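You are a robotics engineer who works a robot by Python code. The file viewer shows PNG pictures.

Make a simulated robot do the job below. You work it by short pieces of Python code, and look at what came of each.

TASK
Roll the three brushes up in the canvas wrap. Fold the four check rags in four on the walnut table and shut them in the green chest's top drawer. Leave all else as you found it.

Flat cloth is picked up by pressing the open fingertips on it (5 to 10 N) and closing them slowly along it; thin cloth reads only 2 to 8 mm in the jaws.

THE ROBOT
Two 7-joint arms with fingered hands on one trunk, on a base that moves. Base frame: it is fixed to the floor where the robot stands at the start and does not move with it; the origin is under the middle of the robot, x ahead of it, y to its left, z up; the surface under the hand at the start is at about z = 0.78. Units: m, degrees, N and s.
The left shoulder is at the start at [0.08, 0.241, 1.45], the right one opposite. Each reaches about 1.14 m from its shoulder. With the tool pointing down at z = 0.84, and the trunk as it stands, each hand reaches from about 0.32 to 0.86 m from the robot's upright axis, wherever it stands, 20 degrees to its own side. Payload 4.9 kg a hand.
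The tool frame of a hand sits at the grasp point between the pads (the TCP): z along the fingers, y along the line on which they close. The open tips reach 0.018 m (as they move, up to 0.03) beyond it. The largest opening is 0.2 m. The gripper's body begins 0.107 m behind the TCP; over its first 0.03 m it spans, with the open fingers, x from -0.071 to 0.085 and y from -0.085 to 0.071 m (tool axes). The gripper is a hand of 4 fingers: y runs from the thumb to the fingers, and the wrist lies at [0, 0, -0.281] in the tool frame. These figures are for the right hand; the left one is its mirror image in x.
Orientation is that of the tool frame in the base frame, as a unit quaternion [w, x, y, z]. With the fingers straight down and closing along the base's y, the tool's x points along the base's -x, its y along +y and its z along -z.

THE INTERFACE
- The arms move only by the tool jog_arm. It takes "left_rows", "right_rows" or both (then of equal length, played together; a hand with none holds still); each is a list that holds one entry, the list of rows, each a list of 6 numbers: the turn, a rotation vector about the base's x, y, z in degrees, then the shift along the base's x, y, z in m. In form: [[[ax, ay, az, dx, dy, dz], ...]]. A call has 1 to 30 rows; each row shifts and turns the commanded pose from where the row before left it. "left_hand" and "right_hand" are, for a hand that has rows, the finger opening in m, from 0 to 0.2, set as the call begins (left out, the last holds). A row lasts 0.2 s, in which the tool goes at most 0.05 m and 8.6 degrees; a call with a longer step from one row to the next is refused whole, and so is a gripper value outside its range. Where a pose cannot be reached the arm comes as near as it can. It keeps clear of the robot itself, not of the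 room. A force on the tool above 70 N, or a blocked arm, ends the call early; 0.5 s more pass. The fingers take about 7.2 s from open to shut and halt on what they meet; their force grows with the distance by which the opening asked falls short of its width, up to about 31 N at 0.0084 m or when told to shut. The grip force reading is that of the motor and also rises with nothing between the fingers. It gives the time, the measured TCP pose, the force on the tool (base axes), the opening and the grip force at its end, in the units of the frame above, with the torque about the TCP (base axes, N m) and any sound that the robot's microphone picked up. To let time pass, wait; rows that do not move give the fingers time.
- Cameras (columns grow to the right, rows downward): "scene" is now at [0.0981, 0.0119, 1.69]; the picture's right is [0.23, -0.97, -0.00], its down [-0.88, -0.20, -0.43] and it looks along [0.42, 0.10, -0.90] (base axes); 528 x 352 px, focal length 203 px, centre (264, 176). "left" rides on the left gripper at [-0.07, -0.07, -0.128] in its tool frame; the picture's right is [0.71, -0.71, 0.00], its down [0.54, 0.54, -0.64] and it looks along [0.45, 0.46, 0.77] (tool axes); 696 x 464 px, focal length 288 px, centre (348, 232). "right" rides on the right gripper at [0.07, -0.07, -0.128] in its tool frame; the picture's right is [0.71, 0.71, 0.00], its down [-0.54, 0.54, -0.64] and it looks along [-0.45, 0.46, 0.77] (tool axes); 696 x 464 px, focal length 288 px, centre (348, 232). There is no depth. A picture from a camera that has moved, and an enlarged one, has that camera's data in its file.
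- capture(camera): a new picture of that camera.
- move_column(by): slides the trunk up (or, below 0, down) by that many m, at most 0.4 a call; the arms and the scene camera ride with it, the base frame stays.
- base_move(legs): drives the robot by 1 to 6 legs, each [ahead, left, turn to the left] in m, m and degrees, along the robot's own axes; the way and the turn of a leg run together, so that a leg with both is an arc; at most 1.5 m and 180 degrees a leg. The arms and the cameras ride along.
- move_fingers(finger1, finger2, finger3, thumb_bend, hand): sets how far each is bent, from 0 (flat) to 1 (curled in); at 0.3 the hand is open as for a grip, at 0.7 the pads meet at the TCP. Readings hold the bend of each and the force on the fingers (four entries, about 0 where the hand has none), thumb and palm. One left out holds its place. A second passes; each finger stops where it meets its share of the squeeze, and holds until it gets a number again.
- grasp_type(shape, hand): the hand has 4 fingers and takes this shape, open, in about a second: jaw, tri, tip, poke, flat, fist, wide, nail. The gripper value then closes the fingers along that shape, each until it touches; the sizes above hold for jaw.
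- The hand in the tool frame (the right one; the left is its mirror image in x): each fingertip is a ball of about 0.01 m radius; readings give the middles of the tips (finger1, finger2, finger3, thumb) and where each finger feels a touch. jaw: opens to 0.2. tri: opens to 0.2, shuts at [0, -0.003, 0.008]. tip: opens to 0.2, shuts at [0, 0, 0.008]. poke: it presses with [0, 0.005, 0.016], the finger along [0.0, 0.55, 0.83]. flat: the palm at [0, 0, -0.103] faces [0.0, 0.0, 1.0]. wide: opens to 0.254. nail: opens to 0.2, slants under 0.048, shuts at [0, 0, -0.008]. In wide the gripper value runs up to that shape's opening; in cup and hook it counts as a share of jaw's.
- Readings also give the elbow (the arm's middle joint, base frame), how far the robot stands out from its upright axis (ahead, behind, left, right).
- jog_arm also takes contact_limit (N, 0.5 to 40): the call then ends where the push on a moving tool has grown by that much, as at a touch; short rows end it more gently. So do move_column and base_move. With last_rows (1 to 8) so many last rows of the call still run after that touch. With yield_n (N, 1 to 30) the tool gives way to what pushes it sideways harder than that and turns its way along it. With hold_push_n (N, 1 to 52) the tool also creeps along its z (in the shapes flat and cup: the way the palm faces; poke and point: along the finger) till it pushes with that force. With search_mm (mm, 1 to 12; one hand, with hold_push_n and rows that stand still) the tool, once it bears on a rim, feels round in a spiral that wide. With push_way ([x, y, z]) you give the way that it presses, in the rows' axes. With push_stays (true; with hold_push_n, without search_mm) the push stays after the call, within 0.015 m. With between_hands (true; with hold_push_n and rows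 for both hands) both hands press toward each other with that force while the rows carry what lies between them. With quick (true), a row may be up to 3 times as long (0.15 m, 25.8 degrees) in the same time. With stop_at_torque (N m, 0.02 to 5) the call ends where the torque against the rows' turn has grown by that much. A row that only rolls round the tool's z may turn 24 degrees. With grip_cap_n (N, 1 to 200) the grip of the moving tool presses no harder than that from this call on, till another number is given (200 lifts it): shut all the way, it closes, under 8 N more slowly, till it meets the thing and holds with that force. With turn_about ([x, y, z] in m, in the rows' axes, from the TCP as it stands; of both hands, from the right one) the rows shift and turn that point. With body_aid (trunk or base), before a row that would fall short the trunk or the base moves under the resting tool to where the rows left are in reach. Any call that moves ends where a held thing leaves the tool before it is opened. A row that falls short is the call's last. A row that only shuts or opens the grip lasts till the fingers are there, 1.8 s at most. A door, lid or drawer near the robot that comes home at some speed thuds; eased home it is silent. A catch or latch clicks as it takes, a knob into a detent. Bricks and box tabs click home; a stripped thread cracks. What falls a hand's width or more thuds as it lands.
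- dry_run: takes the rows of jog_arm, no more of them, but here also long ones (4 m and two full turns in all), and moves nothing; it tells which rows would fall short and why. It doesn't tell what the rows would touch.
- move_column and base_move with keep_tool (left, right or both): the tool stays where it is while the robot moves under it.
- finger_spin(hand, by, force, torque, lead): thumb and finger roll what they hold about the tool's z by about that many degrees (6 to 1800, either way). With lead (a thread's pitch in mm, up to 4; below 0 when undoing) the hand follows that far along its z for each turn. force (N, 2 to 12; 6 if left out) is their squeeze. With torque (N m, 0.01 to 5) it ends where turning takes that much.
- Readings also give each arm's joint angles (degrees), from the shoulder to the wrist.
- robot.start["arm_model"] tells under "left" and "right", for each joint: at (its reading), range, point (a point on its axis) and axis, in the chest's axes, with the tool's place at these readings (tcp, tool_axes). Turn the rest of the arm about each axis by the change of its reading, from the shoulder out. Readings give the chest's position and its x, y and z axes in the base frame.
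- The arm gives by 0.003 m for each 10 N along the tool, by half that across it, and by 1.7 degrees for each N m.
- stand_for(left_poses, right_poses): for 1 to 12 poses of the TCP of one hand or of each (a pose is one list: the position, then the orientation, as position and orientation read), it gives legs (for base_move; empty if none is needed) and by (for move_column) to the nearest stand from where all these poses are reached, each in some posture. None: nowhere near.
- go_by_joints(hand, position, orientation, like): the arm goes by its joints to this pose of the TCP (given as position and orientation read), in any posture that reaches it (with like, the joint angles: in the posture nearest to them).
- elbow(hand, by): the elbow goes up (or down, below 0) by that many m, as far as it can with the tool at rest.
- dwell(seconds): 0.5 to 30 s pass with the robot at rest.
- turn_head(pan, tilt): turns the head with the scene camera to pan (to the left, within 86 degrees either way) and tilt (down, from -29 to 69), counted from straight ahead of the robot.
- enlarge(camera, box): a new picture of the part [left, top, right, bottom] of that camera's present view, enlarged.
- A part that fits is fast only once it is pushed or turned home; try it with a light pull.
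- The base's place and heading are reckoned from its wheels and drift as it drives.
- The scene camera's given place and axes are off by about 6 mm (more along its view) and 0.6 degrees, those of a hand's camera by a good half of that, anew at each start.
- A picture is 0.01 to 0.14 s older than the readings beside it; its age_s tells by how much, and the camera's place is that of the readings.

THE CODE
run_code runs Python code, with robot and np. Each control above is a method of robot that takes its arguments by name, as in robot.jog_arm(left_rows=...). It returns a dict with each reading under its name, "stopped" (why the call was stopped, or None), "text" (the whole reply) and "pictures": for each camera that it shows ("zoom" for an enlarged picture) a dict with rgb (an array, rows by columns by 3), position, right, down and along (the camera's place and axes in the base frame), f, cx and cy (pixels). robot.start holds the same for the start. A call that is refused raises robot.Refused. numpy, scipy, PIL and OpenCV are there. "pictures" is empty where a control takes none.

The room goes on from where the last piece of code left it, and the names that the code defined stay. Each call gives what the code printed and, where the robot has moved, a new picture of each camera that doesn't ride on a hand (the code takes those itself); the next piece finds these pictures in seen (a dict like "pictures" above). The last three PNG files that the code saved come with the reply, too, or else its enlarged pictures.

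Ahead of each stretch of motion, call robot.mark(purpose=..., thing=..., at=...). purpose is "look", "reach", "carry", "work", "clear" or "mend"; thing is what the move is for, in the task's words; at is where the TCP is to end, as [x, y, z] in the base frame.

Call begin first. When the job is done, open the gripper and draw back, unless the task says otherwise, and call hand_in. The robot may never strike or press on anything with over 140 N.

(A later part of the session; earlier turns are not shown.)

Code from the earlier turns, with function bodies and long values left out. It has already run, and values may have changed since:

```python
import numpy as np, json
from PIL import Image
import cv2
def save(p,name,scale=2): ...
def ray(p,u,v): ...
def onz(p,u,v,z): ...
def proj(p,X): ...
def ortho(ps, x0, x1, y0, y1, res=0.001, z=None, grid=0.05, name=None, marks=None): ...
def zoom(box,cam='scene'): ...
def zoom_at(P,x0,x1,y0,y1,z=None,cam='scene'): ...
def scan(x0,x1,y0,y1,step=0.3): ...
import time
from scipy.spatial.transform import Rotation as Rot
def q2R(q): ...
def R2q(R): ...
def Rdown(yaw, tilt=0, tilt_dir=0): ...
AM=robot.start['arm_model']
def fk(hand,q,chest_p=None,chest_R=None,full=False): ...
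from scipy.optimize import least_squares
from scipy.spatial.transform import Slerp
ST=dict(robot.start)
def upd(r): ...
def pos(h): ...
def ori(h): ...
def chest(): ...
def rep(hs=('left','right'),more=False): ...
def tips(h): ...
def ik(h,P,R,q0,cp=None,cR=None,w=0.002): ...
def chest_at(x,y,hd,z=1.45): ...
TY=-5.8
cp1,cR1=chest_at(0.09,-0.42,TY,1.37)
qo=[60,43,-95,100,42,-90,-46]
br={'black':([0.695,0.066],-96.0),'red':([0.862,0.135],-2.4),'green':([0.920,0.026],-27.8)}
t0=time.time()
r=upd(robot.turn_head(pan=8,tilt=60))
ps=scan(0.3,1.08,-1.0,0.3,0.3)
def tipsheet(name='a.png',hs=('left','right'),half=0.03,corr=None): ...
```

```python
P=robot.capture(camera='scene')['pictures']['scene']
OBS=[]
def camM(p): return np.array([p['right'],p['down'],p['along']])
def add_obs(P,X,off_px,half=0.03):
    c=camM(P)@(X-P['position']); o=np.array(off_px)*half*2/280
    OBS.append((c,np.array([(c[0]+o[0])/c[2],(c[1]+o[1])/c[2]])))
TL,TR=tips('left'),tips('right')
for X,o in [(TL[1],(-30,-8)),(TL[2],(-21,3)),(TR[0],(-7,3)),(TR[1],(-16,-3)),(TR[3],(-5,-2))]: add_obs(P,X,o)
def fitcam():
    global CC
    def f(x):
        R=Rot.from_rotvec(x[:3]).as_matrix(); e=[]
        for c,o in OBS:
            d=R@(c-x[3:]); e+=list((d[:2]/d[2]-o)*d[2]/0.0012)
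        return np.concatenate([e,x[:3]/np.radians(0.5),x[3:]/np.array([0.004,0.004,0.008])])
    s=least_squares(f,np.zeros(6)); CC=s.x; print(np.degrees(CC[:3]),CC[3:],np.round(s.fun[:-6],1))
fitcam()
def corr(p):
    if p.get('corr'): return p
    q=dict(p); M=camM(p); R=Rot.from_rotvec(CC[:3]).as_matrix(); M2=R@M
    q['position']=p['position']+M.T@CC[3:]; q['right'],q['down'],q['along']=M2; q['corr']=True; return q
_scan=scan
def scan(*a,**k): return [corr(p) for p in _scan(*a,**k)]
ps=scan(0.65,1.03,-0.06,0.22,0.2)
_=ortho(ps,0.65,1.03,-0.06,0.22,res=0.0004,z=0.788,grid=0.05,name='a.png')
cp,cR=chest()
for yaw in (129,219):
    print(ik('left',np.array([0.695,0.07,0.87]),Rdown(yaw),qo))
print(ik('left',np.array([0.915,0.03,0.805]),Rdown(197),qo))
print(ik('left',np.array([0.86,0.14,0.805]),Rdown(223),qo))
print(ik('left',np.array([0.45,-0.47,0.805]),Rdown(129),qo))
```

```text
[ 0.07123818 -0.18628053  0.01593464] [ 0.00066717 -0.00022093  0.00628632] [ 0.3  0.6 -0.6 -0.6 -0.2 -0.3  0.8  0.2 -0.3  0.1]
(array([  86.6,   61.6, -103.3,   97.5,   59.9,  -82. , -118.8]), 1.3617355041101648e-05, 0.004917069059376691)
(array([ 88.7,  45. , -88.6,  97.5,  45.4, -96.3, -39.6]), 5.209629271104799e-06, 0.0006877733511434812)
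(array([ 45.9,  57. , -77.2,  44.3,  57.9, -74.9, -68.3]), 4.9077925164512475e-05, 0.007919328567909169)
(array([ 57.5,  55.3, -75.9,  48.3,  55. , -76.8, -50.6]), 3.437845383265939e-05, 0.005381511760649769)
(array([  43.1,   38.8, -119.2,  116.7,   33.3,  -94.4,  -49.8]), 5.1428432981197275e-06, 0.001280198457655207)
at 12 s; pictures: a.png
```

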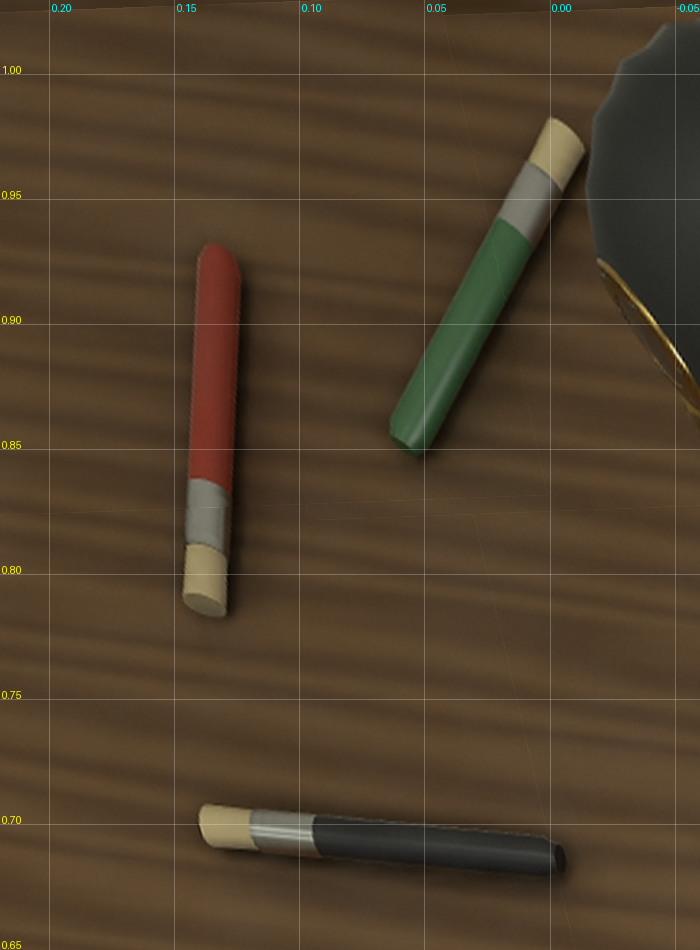

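```python
def mkrows(P0,R0,way,step=0.04,astep=7.0,ease=True,n=None):
    """way: list of (P,R). smooth path through the waypoints, rows with eased speed"""
    Ps=[np.array(P0,float)]+[np.array(w[0],float) for w in way]; Rs=[R0]+[w[1] for w in way]
    c=[max(np.linalg.norm(Ps[i+1]-Ps[i])/step,np.degrees((Rs[i+1]*Rs[i].inv()).magnitude())/astep,1e-6) for i in range(len(way))]
    s=np.concatenate([[0],np.cumsum(c)])
    if n is None: n=int(np.ceil(s[-1]))+(2 if ease and s[-1]>2 else 0)
    n=max(n,1)
    w=np.ones(n)
    if ease and n>=5: w[0]=w[-1]=0.4; w[1]=w[-2]=0.8
    u=np.concatenate([[0],np.cumsum(w)])/w.sum()*s[-1]; u[-1]=s[-1]
    PP=np.stack([np.interp(u,s,[p[k] for p in Ps]) for k in range(3)],1)
    RR=Slerp(s,Rot.concatenate(Rs))(np.clip(u,0,s[-1]))
    return [list(map(float,np.concatenate([np.degrees((RR[i+1]*RR[i].inv()).as_rotvec()),PP[i+1]-PP[i]]))) for i in range(n)]
def jog(left=None,right=None,lh=None,rh=None,**kw):
    n=max(len(left or []),len(right or [])); r=None
    for i in range(0,n,30):
        a=dict(kw)
        m=min(30,n-i)
        for h,rows,g in (('left',left,lh),('right',right,rh)):
            if rows is not None:
                rr=[list(map(float,x)) for x in rows[i:i+30]]; rr+= [[0.0]*6]*(m-len(rr))
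                a[h+'_rows']=[rr]
                if g is not None and i==0: a[h+'_hand']=float(g)
        r=upd(robot.jog_arm(**a))
        if r['stopped']: print('STOP',r['stopped']); break
    return r
def move(h,way,g=None,step=0.04,astep=7.0,n=None,hold=0,**kw):
    rows=mkrows(pos(h),ori(h),way,step,astep,n=n)+[[0.0]*6]*hold
    return jog(**{h:rows,('lh' if h=='left' else 'rh'):g},**kw)
def dry(h,way,P0=None,R0=None):
    P=pos(h) if P0 is None else P0; R=ori(h) if R0 is None else R0; rows=[]
    for p,Rr in way:
        rows.append(list(map(float,np.concatenate([np.degrees((Rr*R.inv()).as_rotvec()),np.array(p)-P])))); P=np.array(p); R=Rr
    return robot.dry_run(**{h+'_rows':[rows]})['text']
def cam(h): return robot.capture(camera=h)['pictures'][h]
def mark(p,t,at): robot.mark(purpose=p,thing=t,at=[float(round(x,3)) for x in at])
qa=np.array(ST['left_joint angles']); qb=ik('left',np.array([0.693,0.067,0.89]),Rdown(129.8),qo)[0]
for u in np.linspace(0,1,7):
    p,Rt=fk('left',qa+(qb-qa)*u,cp,cR); print(np.round(p,2),np.round(Rt[:,2],2))
mark('reach','black brush',[0.693,0.067,0.80])
try:
    r=upd(robot.go_by_joints(hand='left',position=[0.693,0.067,0.89],orientation=R2q(Rdown(129.8)),like=[float(x) for x in qb])); rep('left')
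    p=cam('left'); save(p,'a.png',1.5); _=ortho(p,0.6,0.8,-0.05,0.2,res=0.0004,z=0.788,name='b.png')
except robot.Refused as e: print('refused',e)
```

```text
[ 0.65 -0.21  0.86] [ 0.  0. -1.]
[ 0.9  -0.2   1.09] [ 0.55 -0.08 -0.83]
[ 1.01 -0.17  1.35] [ 0.85 -0.08 -0.52]
[ 1.03 -0.18  1.48] [ 0.92 -0.11 -0.37]
[ 1.03 -0.18  1.4 ] [ 0.85 -0.11 -0.52]
[ 0.95 -0.07  1.16] [ 0.55 -0.01 -0.83]
[0.69 0.07 0.89] [-0.  0. -1.]
t 25.6 stopped None base [0.096, -0.4215, -5.8] chest z 1.4505
  left [0.693, 0.0669, 0.8904] z [-0. -0. -1.] y [-0.77 -0.64  0.  ] F [1.3, -1.4, -0.7] gap 0.1999 grip 0.1 ff [0.0, 0.0, 0.0, 0.0, 0.0, 0.1] q [87.8, 61.4, -101.5, 100.5, 59.7, -85.0, -117.3]
at 26 s; pictures: scene, a.png, b.png
```

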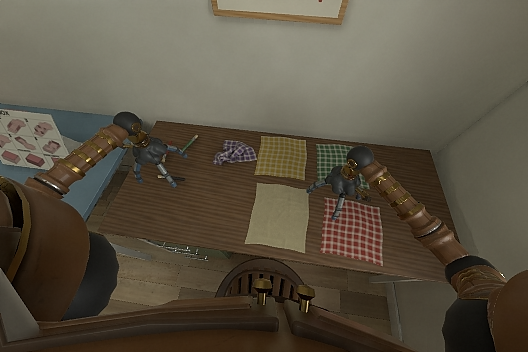

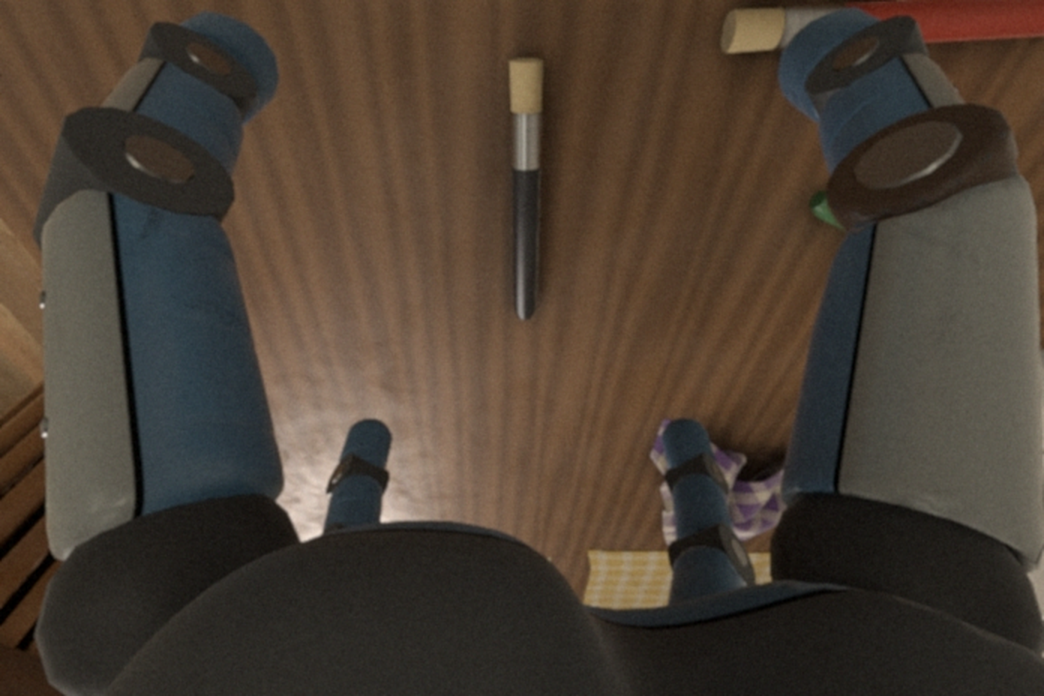

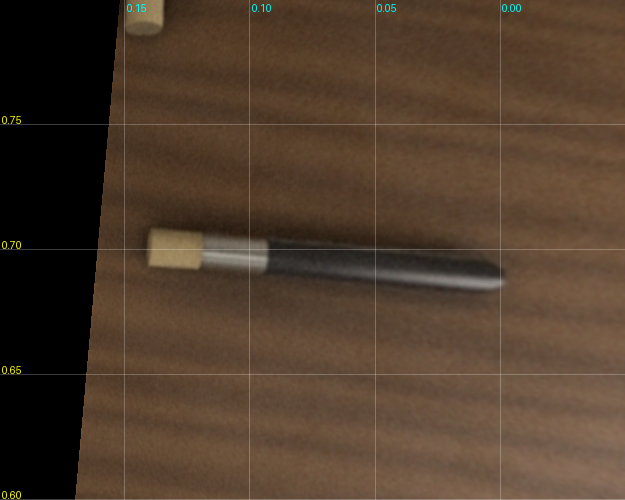

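```python
ps=scan(0.3,0.75,-0.7,-0.25,0.25)
_=ortho(ps,0.3,0.75,-0.7,-0.25,res=0.0005,grid=0.05,name='a.png')
z=zoom([130,225,220,285]); save(z,'b.png'); Zchest1=corr(z)
R=Rdown(129.8)
move('left',[([0.6945,0.069,0.817],R)],g=0.062,n=24); rep('left',True)
print(tips('left'))
```

```text
t 30.8 stopped None base [0.096, -0.4215, -5.8] chest z 1.4505
  left [0.6952, 0.0688, 0.8161] z [-0. -0. -1.] y [-0.77 -0.64  0.  ] F [0.4, -3.6, 0.9] gap 0.062 grip 0.0 ff [0.1, 0.1, 0.1, 0.0, 0.1, 0.0] q [86.5, 57.3, -104.8, 92.7, 56.0, -79.0, -120.8]
    tips [[-0.0411, -0.0002, 0.0082], [0.0002, 0.0408, 0.0078], [0.0412, -0.0005, 0.0077], [0.0001, -0.04, 0.0078]] bend [0.58, 0.58, 0.58, 0.58] T [0.78, 0.14, 0.25] elbow [0.303, 0.172, 1.2]
[[0.6692199  0.10064868 0.8079033 ]
 [0.66378733 0.04270904 0.80848252]
 [0.72172834 0.03727476 0.80839372]
 [0.72613046 0.094108   0.80812119]]
at 31 s; pictures: scene, a.png, b.png
```

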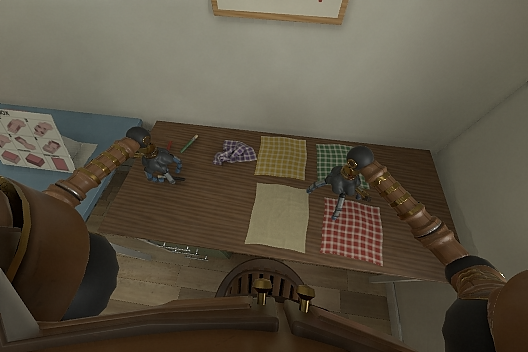

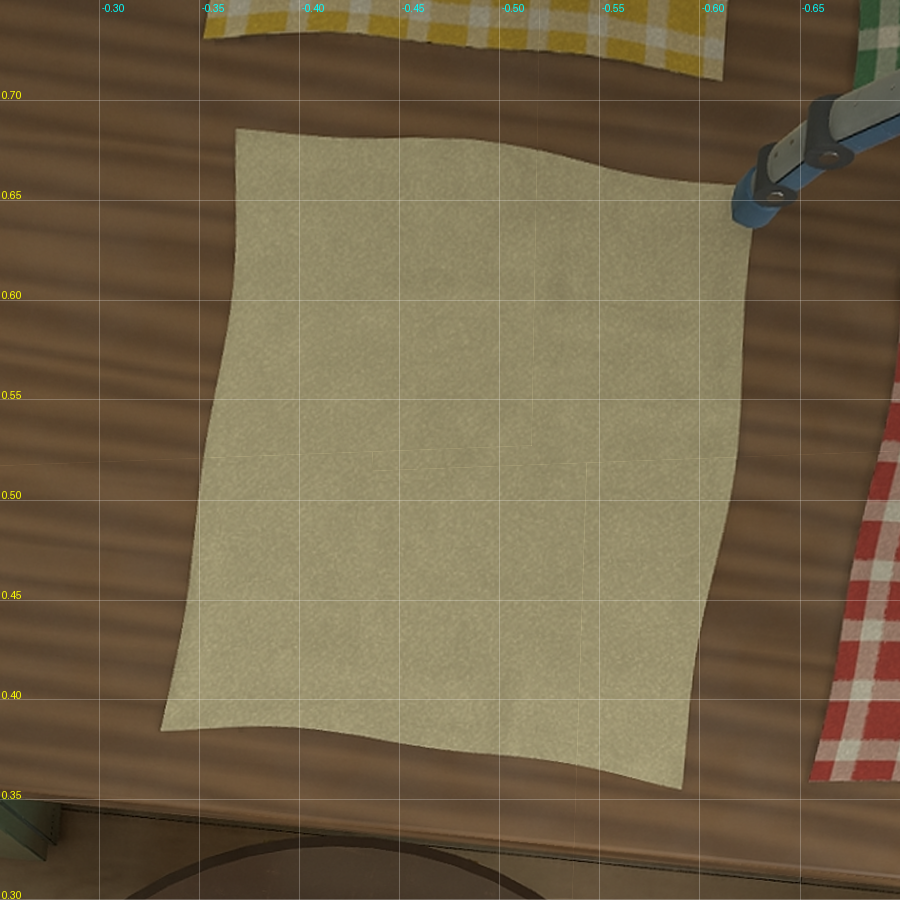

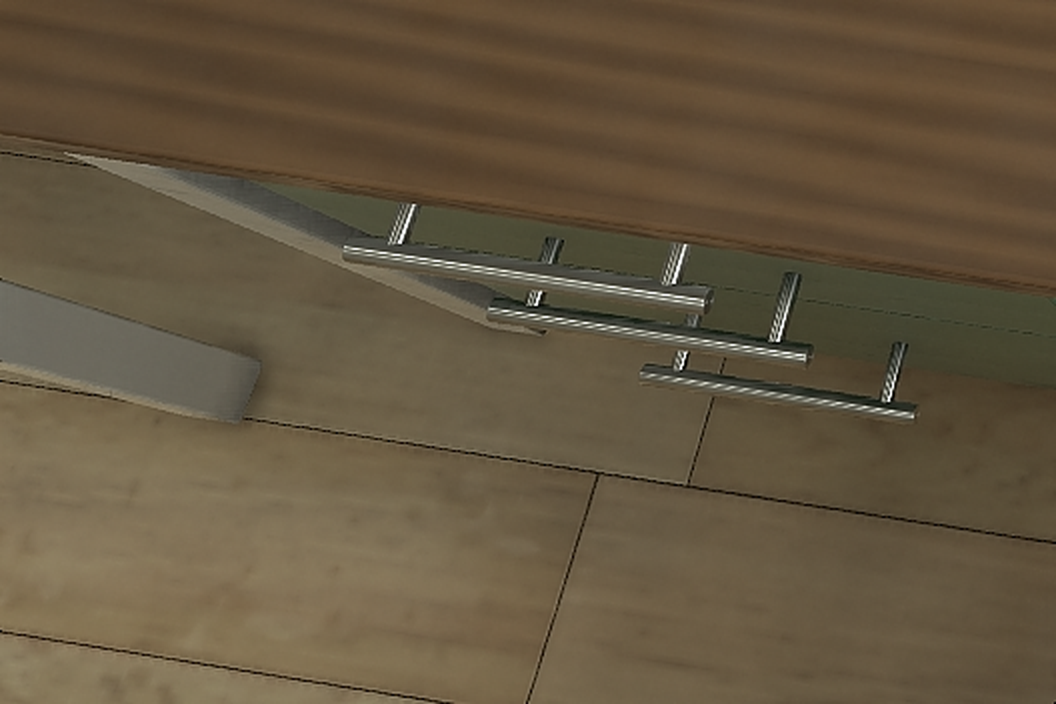

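```python
r=jog(left=[[0,0,0,-0.0003,0,-0.004]]*3+[[0,0,0,0,0,-0.002]]*6,contact_limit=5); rep('left',True)
print(r['text'][-600:])
```

```text
STOP stopped in row 8 (left hand): the force on the tool changed by as much as was asked; the commanded pose now lies on the row's line, as far along as the tool got
t 32.8 stopped stopped in row 8 (left hand): the force on the tool changed by as much as was asked; the commanded pose now lies on the row's line, as far along as the tool got base [0.096, -0.4215, -5.8] chest z 1.4505
  left [0.6941, 0.0693, 0.7994] z [-0. -0. -1.] y [-0.77 -0.64  0.  ] F [1.6, -0.5, 2.8] gap 0.0629 grip 0.1 ff [0.5, 0.0, 0.4, 0.0, 0.2, 0.0] q [86.3, 56.3, -105.5, 90.9, 55.2, -77.7, -121.5]
    tips [[-0.0411, -0.0002, 0.0082], [0.0002, 0.0408, 0.0078], [0.0412, -0.0005, 0.0077], [0.0008, -0.0403, 0.008]] bend [0.58, 0.58, 0.58, 0.57] T [0.1, 0.36, 0.21] elbow [0.304, 0.167, 1.193]
gles: [72.5, 43.5, -104.1, 113.2, 42.3, -97.5, -46.5]
right_elbow: [0.256, -0.953, 1.119]
left joints allow a turn about the tool's z of: [60.0, -330.0]
trunk travel left (down, up): [-0.469, 0.371]
robot x, y, heading: [0.096, -0.4215, -5.8]
stands out: [0.65, 0.3, 0.69, 0.61]
chest position: [0.1044, -0.4179, 1.4505]
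chest axes: [[0.9949, -0.1012, -0.0031], [0.1012, 0.9949, -0.0009], [0.0031, 0.0006, 1.0]]
head pan, tilt: [8.0, 60.0]
stopped in row 8 (left hand): the force on the tool changed by as much as was asked; the commanded pose now lies on the row's line, as far along as the tool got
at 33 s; pictures: scene
```

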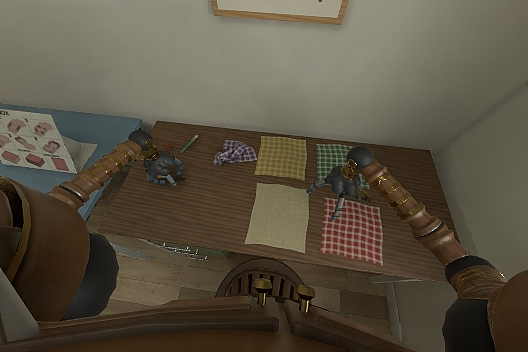

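```python
ZT=0.7815
r=jog(left=[[0,0,0,0,0,0.0003]]+[[0]*6]*7,lh=0.0,grip_cap_n=9); rep('left',True)
mark('carry','black brush',[0.48,-0.473,0.802])
r=jog(left=[[0,0,0,0,0,0.008],[0,0,0,0,0,0.015],[0,0,0,0,0,0.02]]); rep('left',True)
p=cam('left'); save(p,'a.png',1.5)
```

```text
t 36.2 stopped None base [0.096, -0.4215, -5.8] chest z 1.4505
  left [0.6946, 0.0689, 0.8007] z [-0. -0. -1.] y [-0.77 -0.64  0.  ] F [1.2, -1.7, 4.0] gap 0.0236 grip 8.3 ff [7.8, 6.8, 6.5, 0.1, 9.2, 0.0] q [86.3, 56.3, -105.4, 91.1, 55.2, -77.7, -121.5]
    tips [[-0.0172, 0.0009, 0.0056], [-0.002, 0.0164, 0.0056], [0.016, -0.0012, 0.0048], [-0.0002, -0.0174, 0.0054]] bend [0.68, 0.68, 0.69, 0.65] T [0.17, 0.1, 0.15] elbow [0.304, 0.167, 1.194]
t 37.3 stopped None base [0.096, -0.4216, -5.8] chest z 1.4505
  left [0.6942, 0.0695, 0.8429] z [-0. -0. -1.] y [-0.77 -0.64  0.  ] F [0.2, -2.4, -0.3] gap 0.0242 grip 9.0 ff [4.9, 5.4, 4.5, 0.0, 5.4, 0.0] q [87.2, 58.6, -103.6, 95.6, 57.1, -81.3, -119.9]
    tips [[-0.0165, 0.0019, 0.0054], [-0.0033, 0.0157, 0.005], [0.0163, -0.0022, 0.005], [-0.0007, -0.0168, 0.0048]] bend [0.68, 0.69, 0.69, 0.65] T [0.21, 0.18, -0.08] elbow [0.3, 0.179, 1.21]
at 37 s; pictures: scene, a.png
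```

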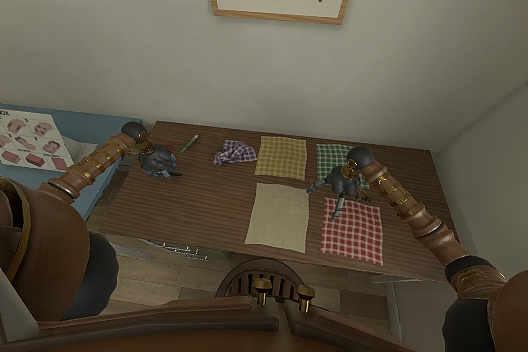

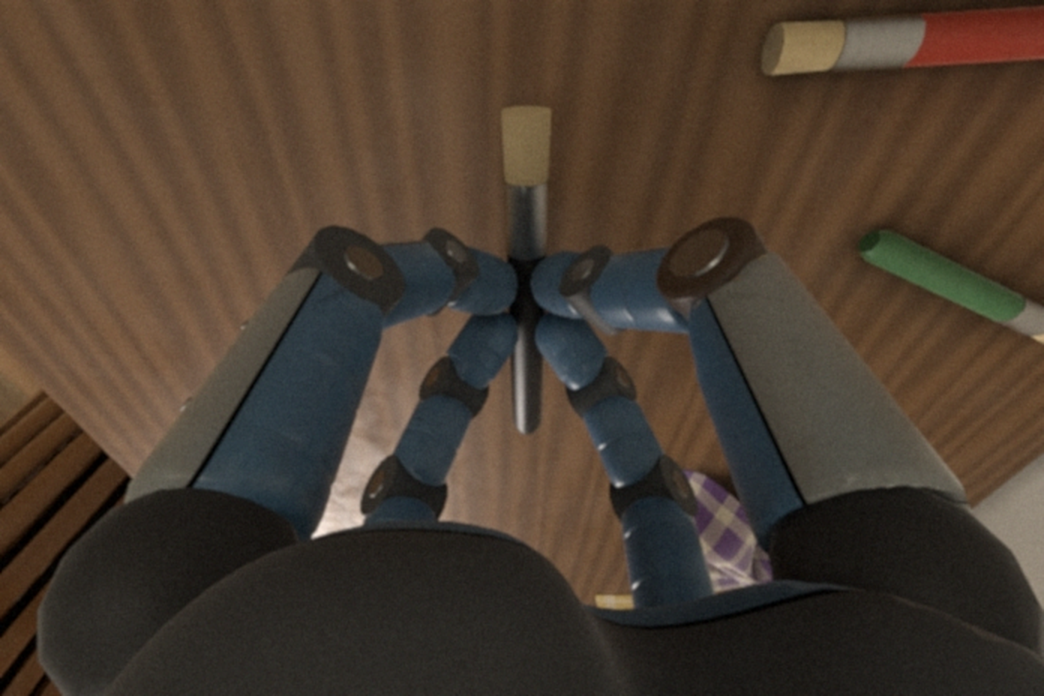

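```python
_=ortho(p,0.6,0.8,-0.05,0.2,res=0.0004,z=0.789,name='a.png')
z=zoom([135,140,200,195]); save(z,'b.png')
print(r['text'][:900])
```

```text
clock: 37.3
left_position: [0.6942, 0.0695, 0.8429]
left_orientation: [0.001, 0.904, -0.427, 0.0]
left_contact_force: [0.2, -2.4, -0.3]
left_wrist_torque: [0.21, 0.18, -0.08]
left_finger_gap: 0.0242
left_finger_force: 9.0
left_shape: jaw
left_bend: [0.68, 0.69, 0.69, 0.65]
left_finger forces: [4.9, 5.4, 4.5, 0.0, 5.4, 0.0]
left_fingertips: [[-0.0165, 0.0019, 0.0054], [-0.0033, 0.0157, 0.005], [0.0163, -0.0022, 0.005], [-0.0007, -0.0168, 0.0048]]
left_touch: [[-0.014, -0.0036, 0.016], [0.0032, 0.0117, 0.012], [0.0136, 0.0025, 0.0137], [-0.006, -0.0108, 0.0085]]
left_joint angles: [87.2, 58.6, -103.6, 95.6, 57.1, -81.3, -119.9]
left_elbow: [0.3, 0.179, 1.21]
right_position: [0.6024, -0.7213, 0.8611]
right_orientation: [-0.001, 0.051, 0.999, 0.0]
right_contact_force: [-1.0, -1.1, -1.0]
right_wrist_torque: [0.05, -0.17, 0.02]
right_finger_gap: 0.1999
right_finger_force: 0.1
right_shape: jaw
at 37 s; pictures: a.png, b.png
```

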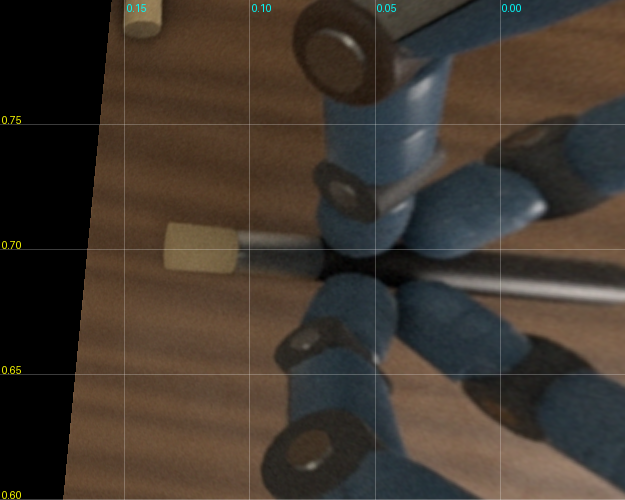

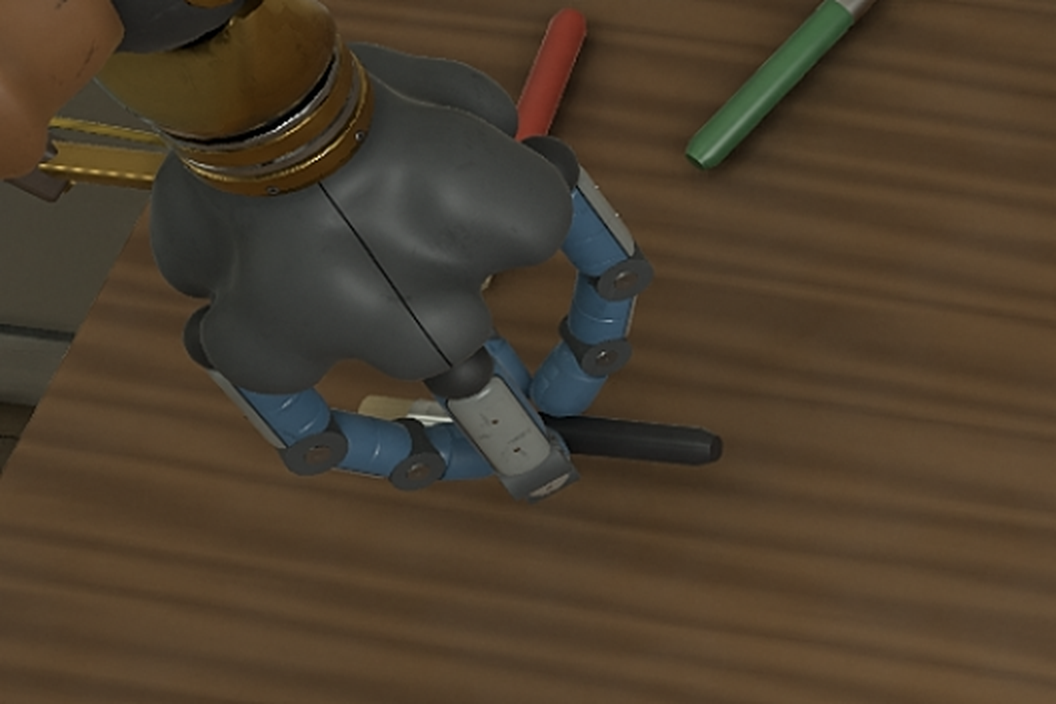

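```python
CO=np.array([0.372,-0.461]); CA=-7.0
cu=np.array([np.cos(np.radians(CA)),np.sin(np.radians(CA))]); cv=np.array([-cu[1],cu[0]])
def CP(s,w,z): return np.array([*(CO+s*cu+w*cv),z])
Rpl=Rdown(128)
way=[(CP(0.125,0.06,0.838),Rpl),(CP(0.112,0,0.818),Rpl)]
print(dry('left',way))
move('left',way,step=0.04); rep('left',True); print(ST['left_touch'])
p=cam('left'); save(p,'a.png',1.5)
_=ortho(p,0.33,0.63,-0.65,-0.3,res=0.0004,z=ZT+0.002,name='b.png',marks=[CP(0,0,0),CP(0,0.13,0),CP(0,-0.13,0)])
```

```text
every row is in reach
left fingertips at the last pose, as now bent (base frame): [[0.471, -0.463, 0.812], [0.469, -0.483, 0.813], [0.496, -0.486, 0.813], [0.496, -0.465, 0.813]]
t 41.2 stopped None base [0.096, -0.4215, -5.8] chest z 1.4505
  left [0.4833, -0.4771, 0.8178] z [ 0. -0. -1.] y [-0.79 -0.62 -0.  ] F [-0.8, -1.1, -1.7] gap 0.0226 grip 9.4 ff [4.9, 5.9, 4.5, 0.1, 5.3, 0.0] q [54.3, 23.4, -113.1, 115.2, 22.0, -104.3, -69.7]
    tips [[-0.018, 0.0019, 0.0057], [-0.0028, 0.0158, 0.006], [0.0164, -0.0013, 0.0056], [-0.0007, -0.0168, 0.0048]] bend [0.68, 0.69, 0.68, 0.66] T [0.16, -0.08, 0.19] elbow [0.34, -0.09, 1.034]
[[-0.0139, -0.0027, 0.0146], [0.003, 0.0119, 0.0132], [0.0132, 0.0029, 0.0143], [-0.0037, -0.0114, 0.0094]]
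at 41 s; pictures: scene, a.png, b.png
```

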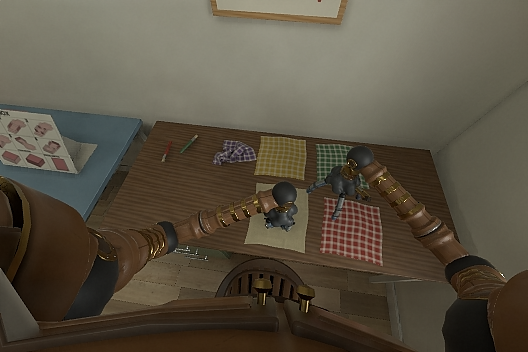

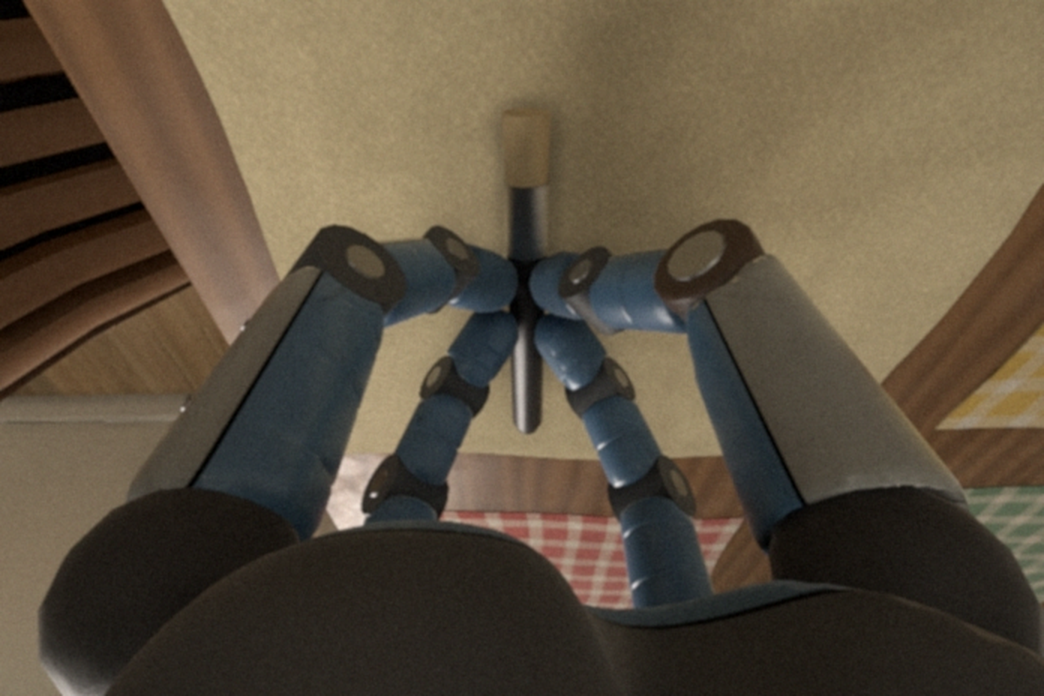

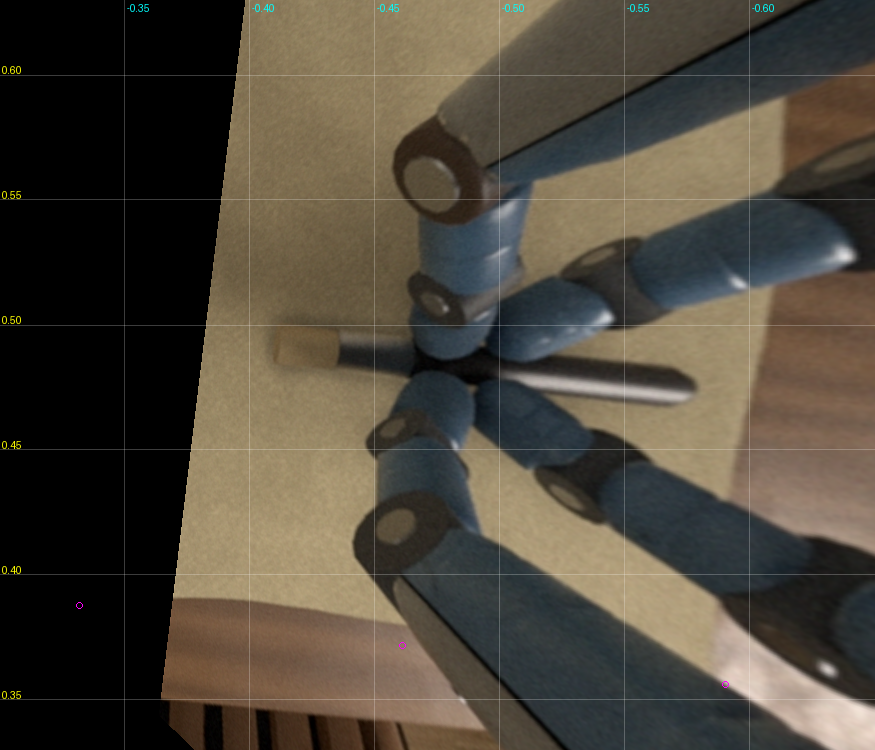

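```python
move('left',[(CP(0.112,0.001,0.8035),Rpl)],n=4); rep('left')
mark('clear','black brush',CP(0.112,0,0.84))
r=jog(left=[[0]*6]*4,lh=0.04); rep('left',True)
mark('reach','red brush',[0.861,0.137,0.80])
Rr=Rdown(-2.6+225)
way=[(CP(0.114,0.003,0.835),Rpl),(np.array([0.56,-0.33,0.87]),Rdown(150)),(np.array([0.84,0.11,0.87]),Rr),(np.array([0.861,0.137,0.835]),Rr)]
print(dry('left',way))
rows=mkrows(pos('left'),ori('left'),way,0.042,7.5)
jog(left=rows[:2]); jog(left=rows[2:],lh=0.06); rep('left')
p=cam('left'); save(p,'a.png',1.5)
_=ortho(p,0.76,1.0,-0.03,0.22,res=0.0004,z=ZT+0.008,name='b.png',marks=[pos('left')])
ps=scan(0.33,0.7,-0.65,-0.3,0.4)
_=ortho(ps,0.33,0.7,-0.65,-0.3,res=0.0005,z=ZT+0.01,name='c.png')
```

```text
t 42.6 stopped None base [0.096, -0.4216, -5.8] chest z 1.4506
  left [0.4833, -0.4737, 0.8036] z [ 0.  0. -1.] y [-0.79 -0.62 -0.  ] F [-1.1, -3.0, 3.2] gap 0.022 grip 8.7 ff [8.2, 6.7, 5.2, 0.0, 8.0, 0.1] q [55.1, 24.1, -114.7, 113.8, 22.2, -102.3, -69.5]
t 45.1 stopped None base [0.096, -0.4215, -5.8] chest z 1.4505
  left [0.4838, -0.4717, 0.8025] z [-0.  0. -1.] y [-0.79 -0.62 -0.  ] F [1.2, -1.5, 1.7] gap 0.0403 grip 0.1 ff [0.1, 0.0, 0.0, 0.1, 0.1, 0.0] q [55.3, 24.3, -114.9, 113.8, 22.4, -102.1, -69.5]
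    tips [[-0.0299, -0.0001, 0.0074], [0.0001, 0.0298, 0.0074], [0.029, 0.0006, 0.008], [-0.0001, -0.0288, 0.0077]] bend [0.62, 0.62, 0.62, 0.62] T [0.22, 0.02, 0.25] elbow [0.342, -0.083, 1.036]
every row is in reach
left fingertips at the last pose, as now bent (base frame): [[0.839, 0.117, 0.827], [0.881, 0.115, 0.827], [0.882, 0.157, 0.827], [0.841, 0.158, 0.827]]
t 50.7 stopped None base [0.096, -0.4215, -5.8] chest z 1.4501
  left [0.8613, 0.1375, 0.835] z [-0.  0. -1.] y [ 0.68 -0.74 -0.  ] F [0.1, -3.0, 2.5] gap 0.0605 grip 0.0 ff [0.0, 0.1, 0.0, 0.0, 0.0, 0.1] q [59.2, 52.9, -69.0, 55.0, 48.4, -83.5, -50.5]
at 51 s; pictures: scene, a.png, b.png, c.png
```

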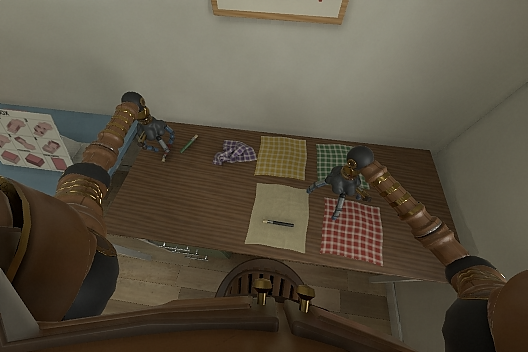

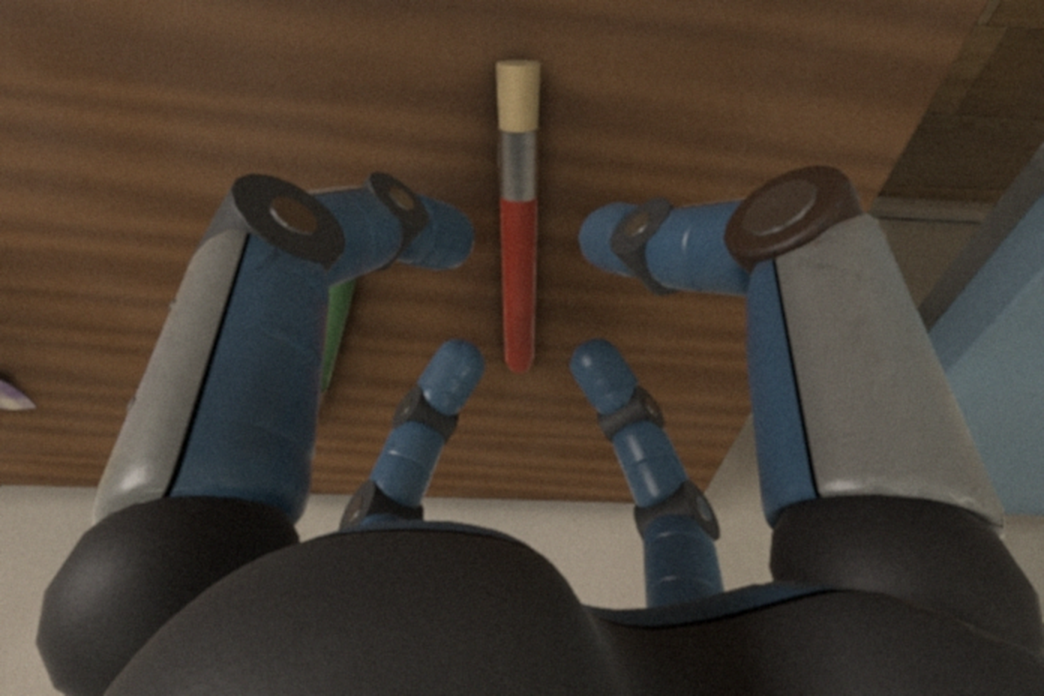

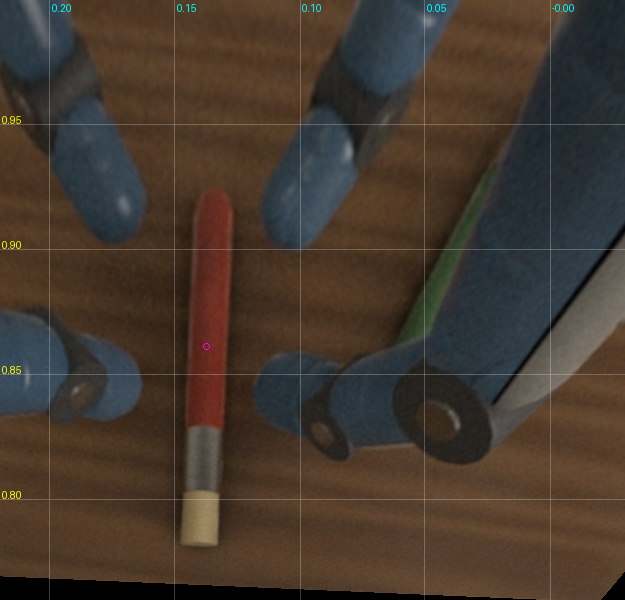

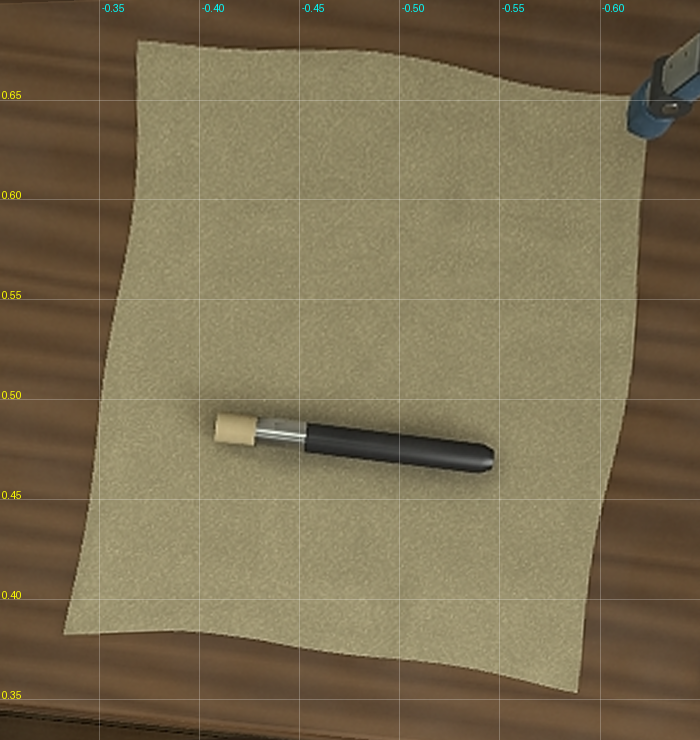

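```python
move('left',[([0.854,0.1352,0.81],Rr),([0.854,0.1352,0.7995],Rr)],step=0.012,g=0.055); rep('left')
r=jog(left=[[0]*6]*8,lh=0.0,grip_cap_n=8); rep('left',True); print(ST['left_touch'])
mark('carry','red brush',CP(0.08,0,0.803))
way=[([0.852,0.133,0.815],Rr),([0.80,0.08,0.845],Rdown(215)),(CP(0.095,0.07,0.84),Rpl),(CP(0.079,0.001,0.82),Rpl)]
rows=mkrows(pos('left'),ori('left'),way,0.04,7)
jog(left=rows); rep('left',True); print(ST['left_touch'])
p=cam('left'); save(p,'a.png',1.5)
_=ortho(p,0.36,0.56,-0.62,-0.36,res=0.0003,z=ZT+0.01,name='b.png',marks=[pos('left')])
```

```text
t 52.4 stopped None base [0.096, -0.4215, -5.8] chest z 1.4501
  left [0.8536, 0.1348, 0.7996] z [ 0.  0. -1.] y [ 0.68 -0.74  0.  ] F [1.2, -0.4, 2.1] gap 0.0552 grip 0.1 ff [0.0, 0.0, 0.7, 0.0, 0.0, 0.0] q [58.8, 50.8, -69.1, 52.5, 47.2, -80.1, -51.7]
t 55.5 stopped None base [0.096, -0.4215, -5.8] chest z 1.4501
  left [0.8537, 0.1343, 0.8021] z [ 0.  0. -1.] y [ 0.68 -0.74  0.  ] F [1.5, -2.0, 6.4] gap 0.0236 grip 7.9 ff [5.6, 5.8, 6.5, 0.1, 4.2, 0.1] q [58.8, 50.9, -69.0, 52.6, 47.3, -80.3, -51.6]
    tips [[-0.0159, 0.0031, 0.0055], [-0.0025, 0.0157, 0.0053], [0.0151, -0.0036, 0.006], [-0.0003, -0.0169, 0.0048]] bend [0.69, 0.69, 0.69, 0.65] T [0.09, 0.26, 0.14] elbow [0.449, 0.074, 1.18]
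[[-0.012, -0.002, 0.0142], [0.0016, 0.013, 0.014], [0.0111, 0.001, 0.0144], [-0.0046, -0.0138, 0.012]]
t 60.3 stopped None base [0.096, -0.4215, -5.8] chest z 1.4501
  left [0.4494, -0.4706, 0.8183] z [-0.01 -0.   -1.  ] y [-0.79 -0.61  0.01] F [-2.6, -2.9, 1.0] gap 0.0232 grip 8.1 ff [4.3, 5.0, 5.4, 0.0, 2.7, 0.0] q [57.2, 25.7, -120.0, 118.5, 23.1, -103.7, -65.0]
    tips [[-0.0149, 0.0026, 0.005], [-0.0027, 0.0153, 0.0052], [0.0151, -0.0036, 0.006], [-0.0003, -0.0169, 0.0048]] bend [0.69, 0.69, 0.69, 0.65] T [0.45, -0.53, 0.3] elbow [0.341, -0.073, 1.038]
[[-0.0121, -0.0008, 0.015], [0.0012, 0.0114, 0.0148], [0.012, 0.0001, 0.0156], [-0.0053, -0.0176, 0.0157]]
at 60 s; pictures: scene, a.png, b.png
```

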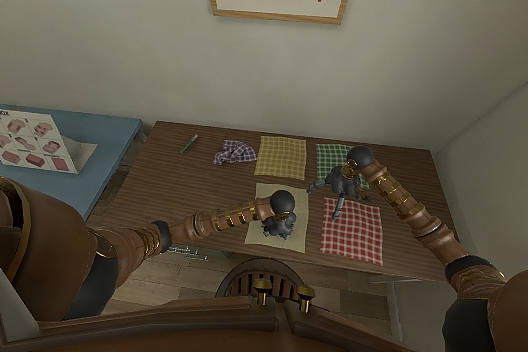

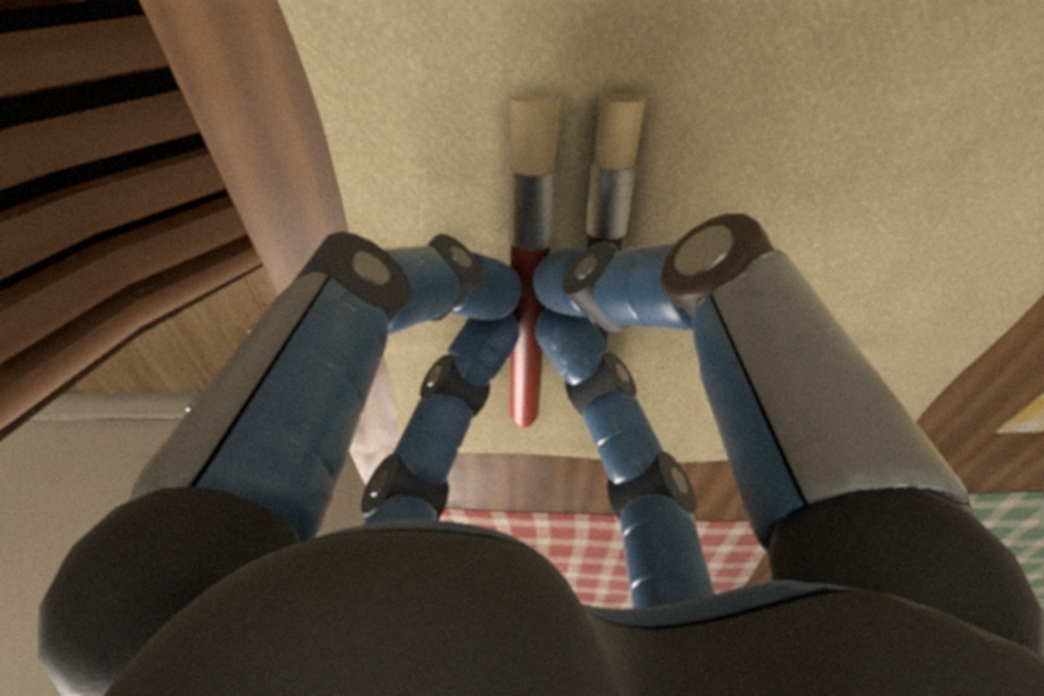

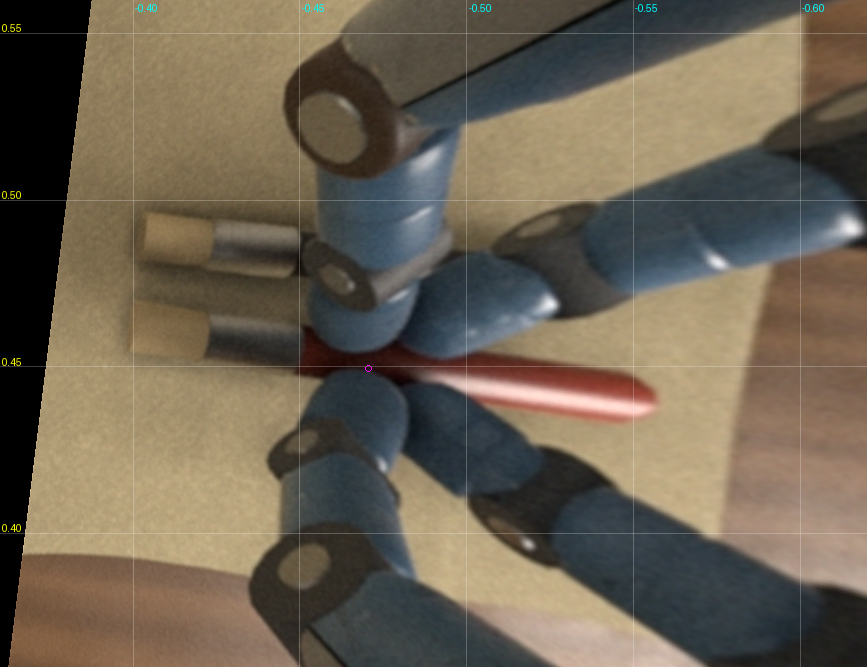

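```python
move('left',[(np.array([0.4497,-0.472,0.8048]),Rpl)],n=4); rep('left')
mark('clear','red brush',CP(0.08,0,0.84))
r=jog(left=[[0]*6]*3,lh=0.038); rep('left')
mark('reach','green brush',[0.912,0.026,0.80])
Rg=Rdown(-27.8+225)
way=[(CP(0.081,0.003,0.838),Rpl),(np.array([0.55,-0.35,0.87]),Rdown(142)),(np.array([0.88,0.01,0.87]),Rg),(np.array([0.910,0.027,0.835]),Rg)]
rows=mkrows(pos('left'),ori('left'),way,0.042,7.5)
jog(left=rows[:2]); jog(left=rows[2:],lh=0.056); rep('left')
p=cam('left'); save(p,'a.png',1.5)
_=ortho(p,0.8,1.02,-0.08,0.13,res=0.0004,z=ZT+0.008,name='b.png',marks=[pos('left')])
ps=scan(0.33,0.7,-0.65,-0.3,0.4)
_=ortho(ps,0.33,0.7,-0.65,-0.3,res=0.0005,z=ZT+0.01,name='c.png')
```

```text
t 62.3 stopped None base [0.096, -0.4216, -5.8] chest z 1.4501
  left [0.4498, -0.4699, 0.8044] z [ 0.01  0.   -1.  ] y [-0.79 -0.61 -0.01] F [1.7, -2.7, 5.0] gap 0.0232 grip 8.5 ff [5.2, 5.1, 5.9, 0.0, 4.2, 0.0] q [57.1, 26.4, -121.6, 117.2, 22.1, -101.6, -64.2]
t 63.5 stopped None base [0.096, -0.4215, -5.8] chest z 1.4501
  left [0.4498, -0.4697, 0.8038] z [ 0.01  0.   -1.  ] y [-0.79 -0.61 -0.01] F [0.3, -1.5, 3.5] gap 0.0391 grip 0.0 ff [0.1, 0.1, 0.1, 0.0, 0.1, 0.1] q [57.2, 26.4, -121.6, 117.2, 22.2, -101.5, -64.2]
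t 69.0 stopped None base [0.096, -0.4215, -5.8] chest z 1.4508
  left [0.9105, 0.0268, 0.8353] z [-0.  0. -1.] y [ 0.29 -0.96 -0.  ] F [0.0, -2.8, 1.2] gap 0.0567 grip 0.0 ff [0.0, 0.1, 0.0, 0.0, 0.0, 0.0] q [49.0, 53.8, -69.6, 53.3, 49.6, -82.7, -67.1]
at 69 s; pictures: scene, a.png, b.png, c.png
```

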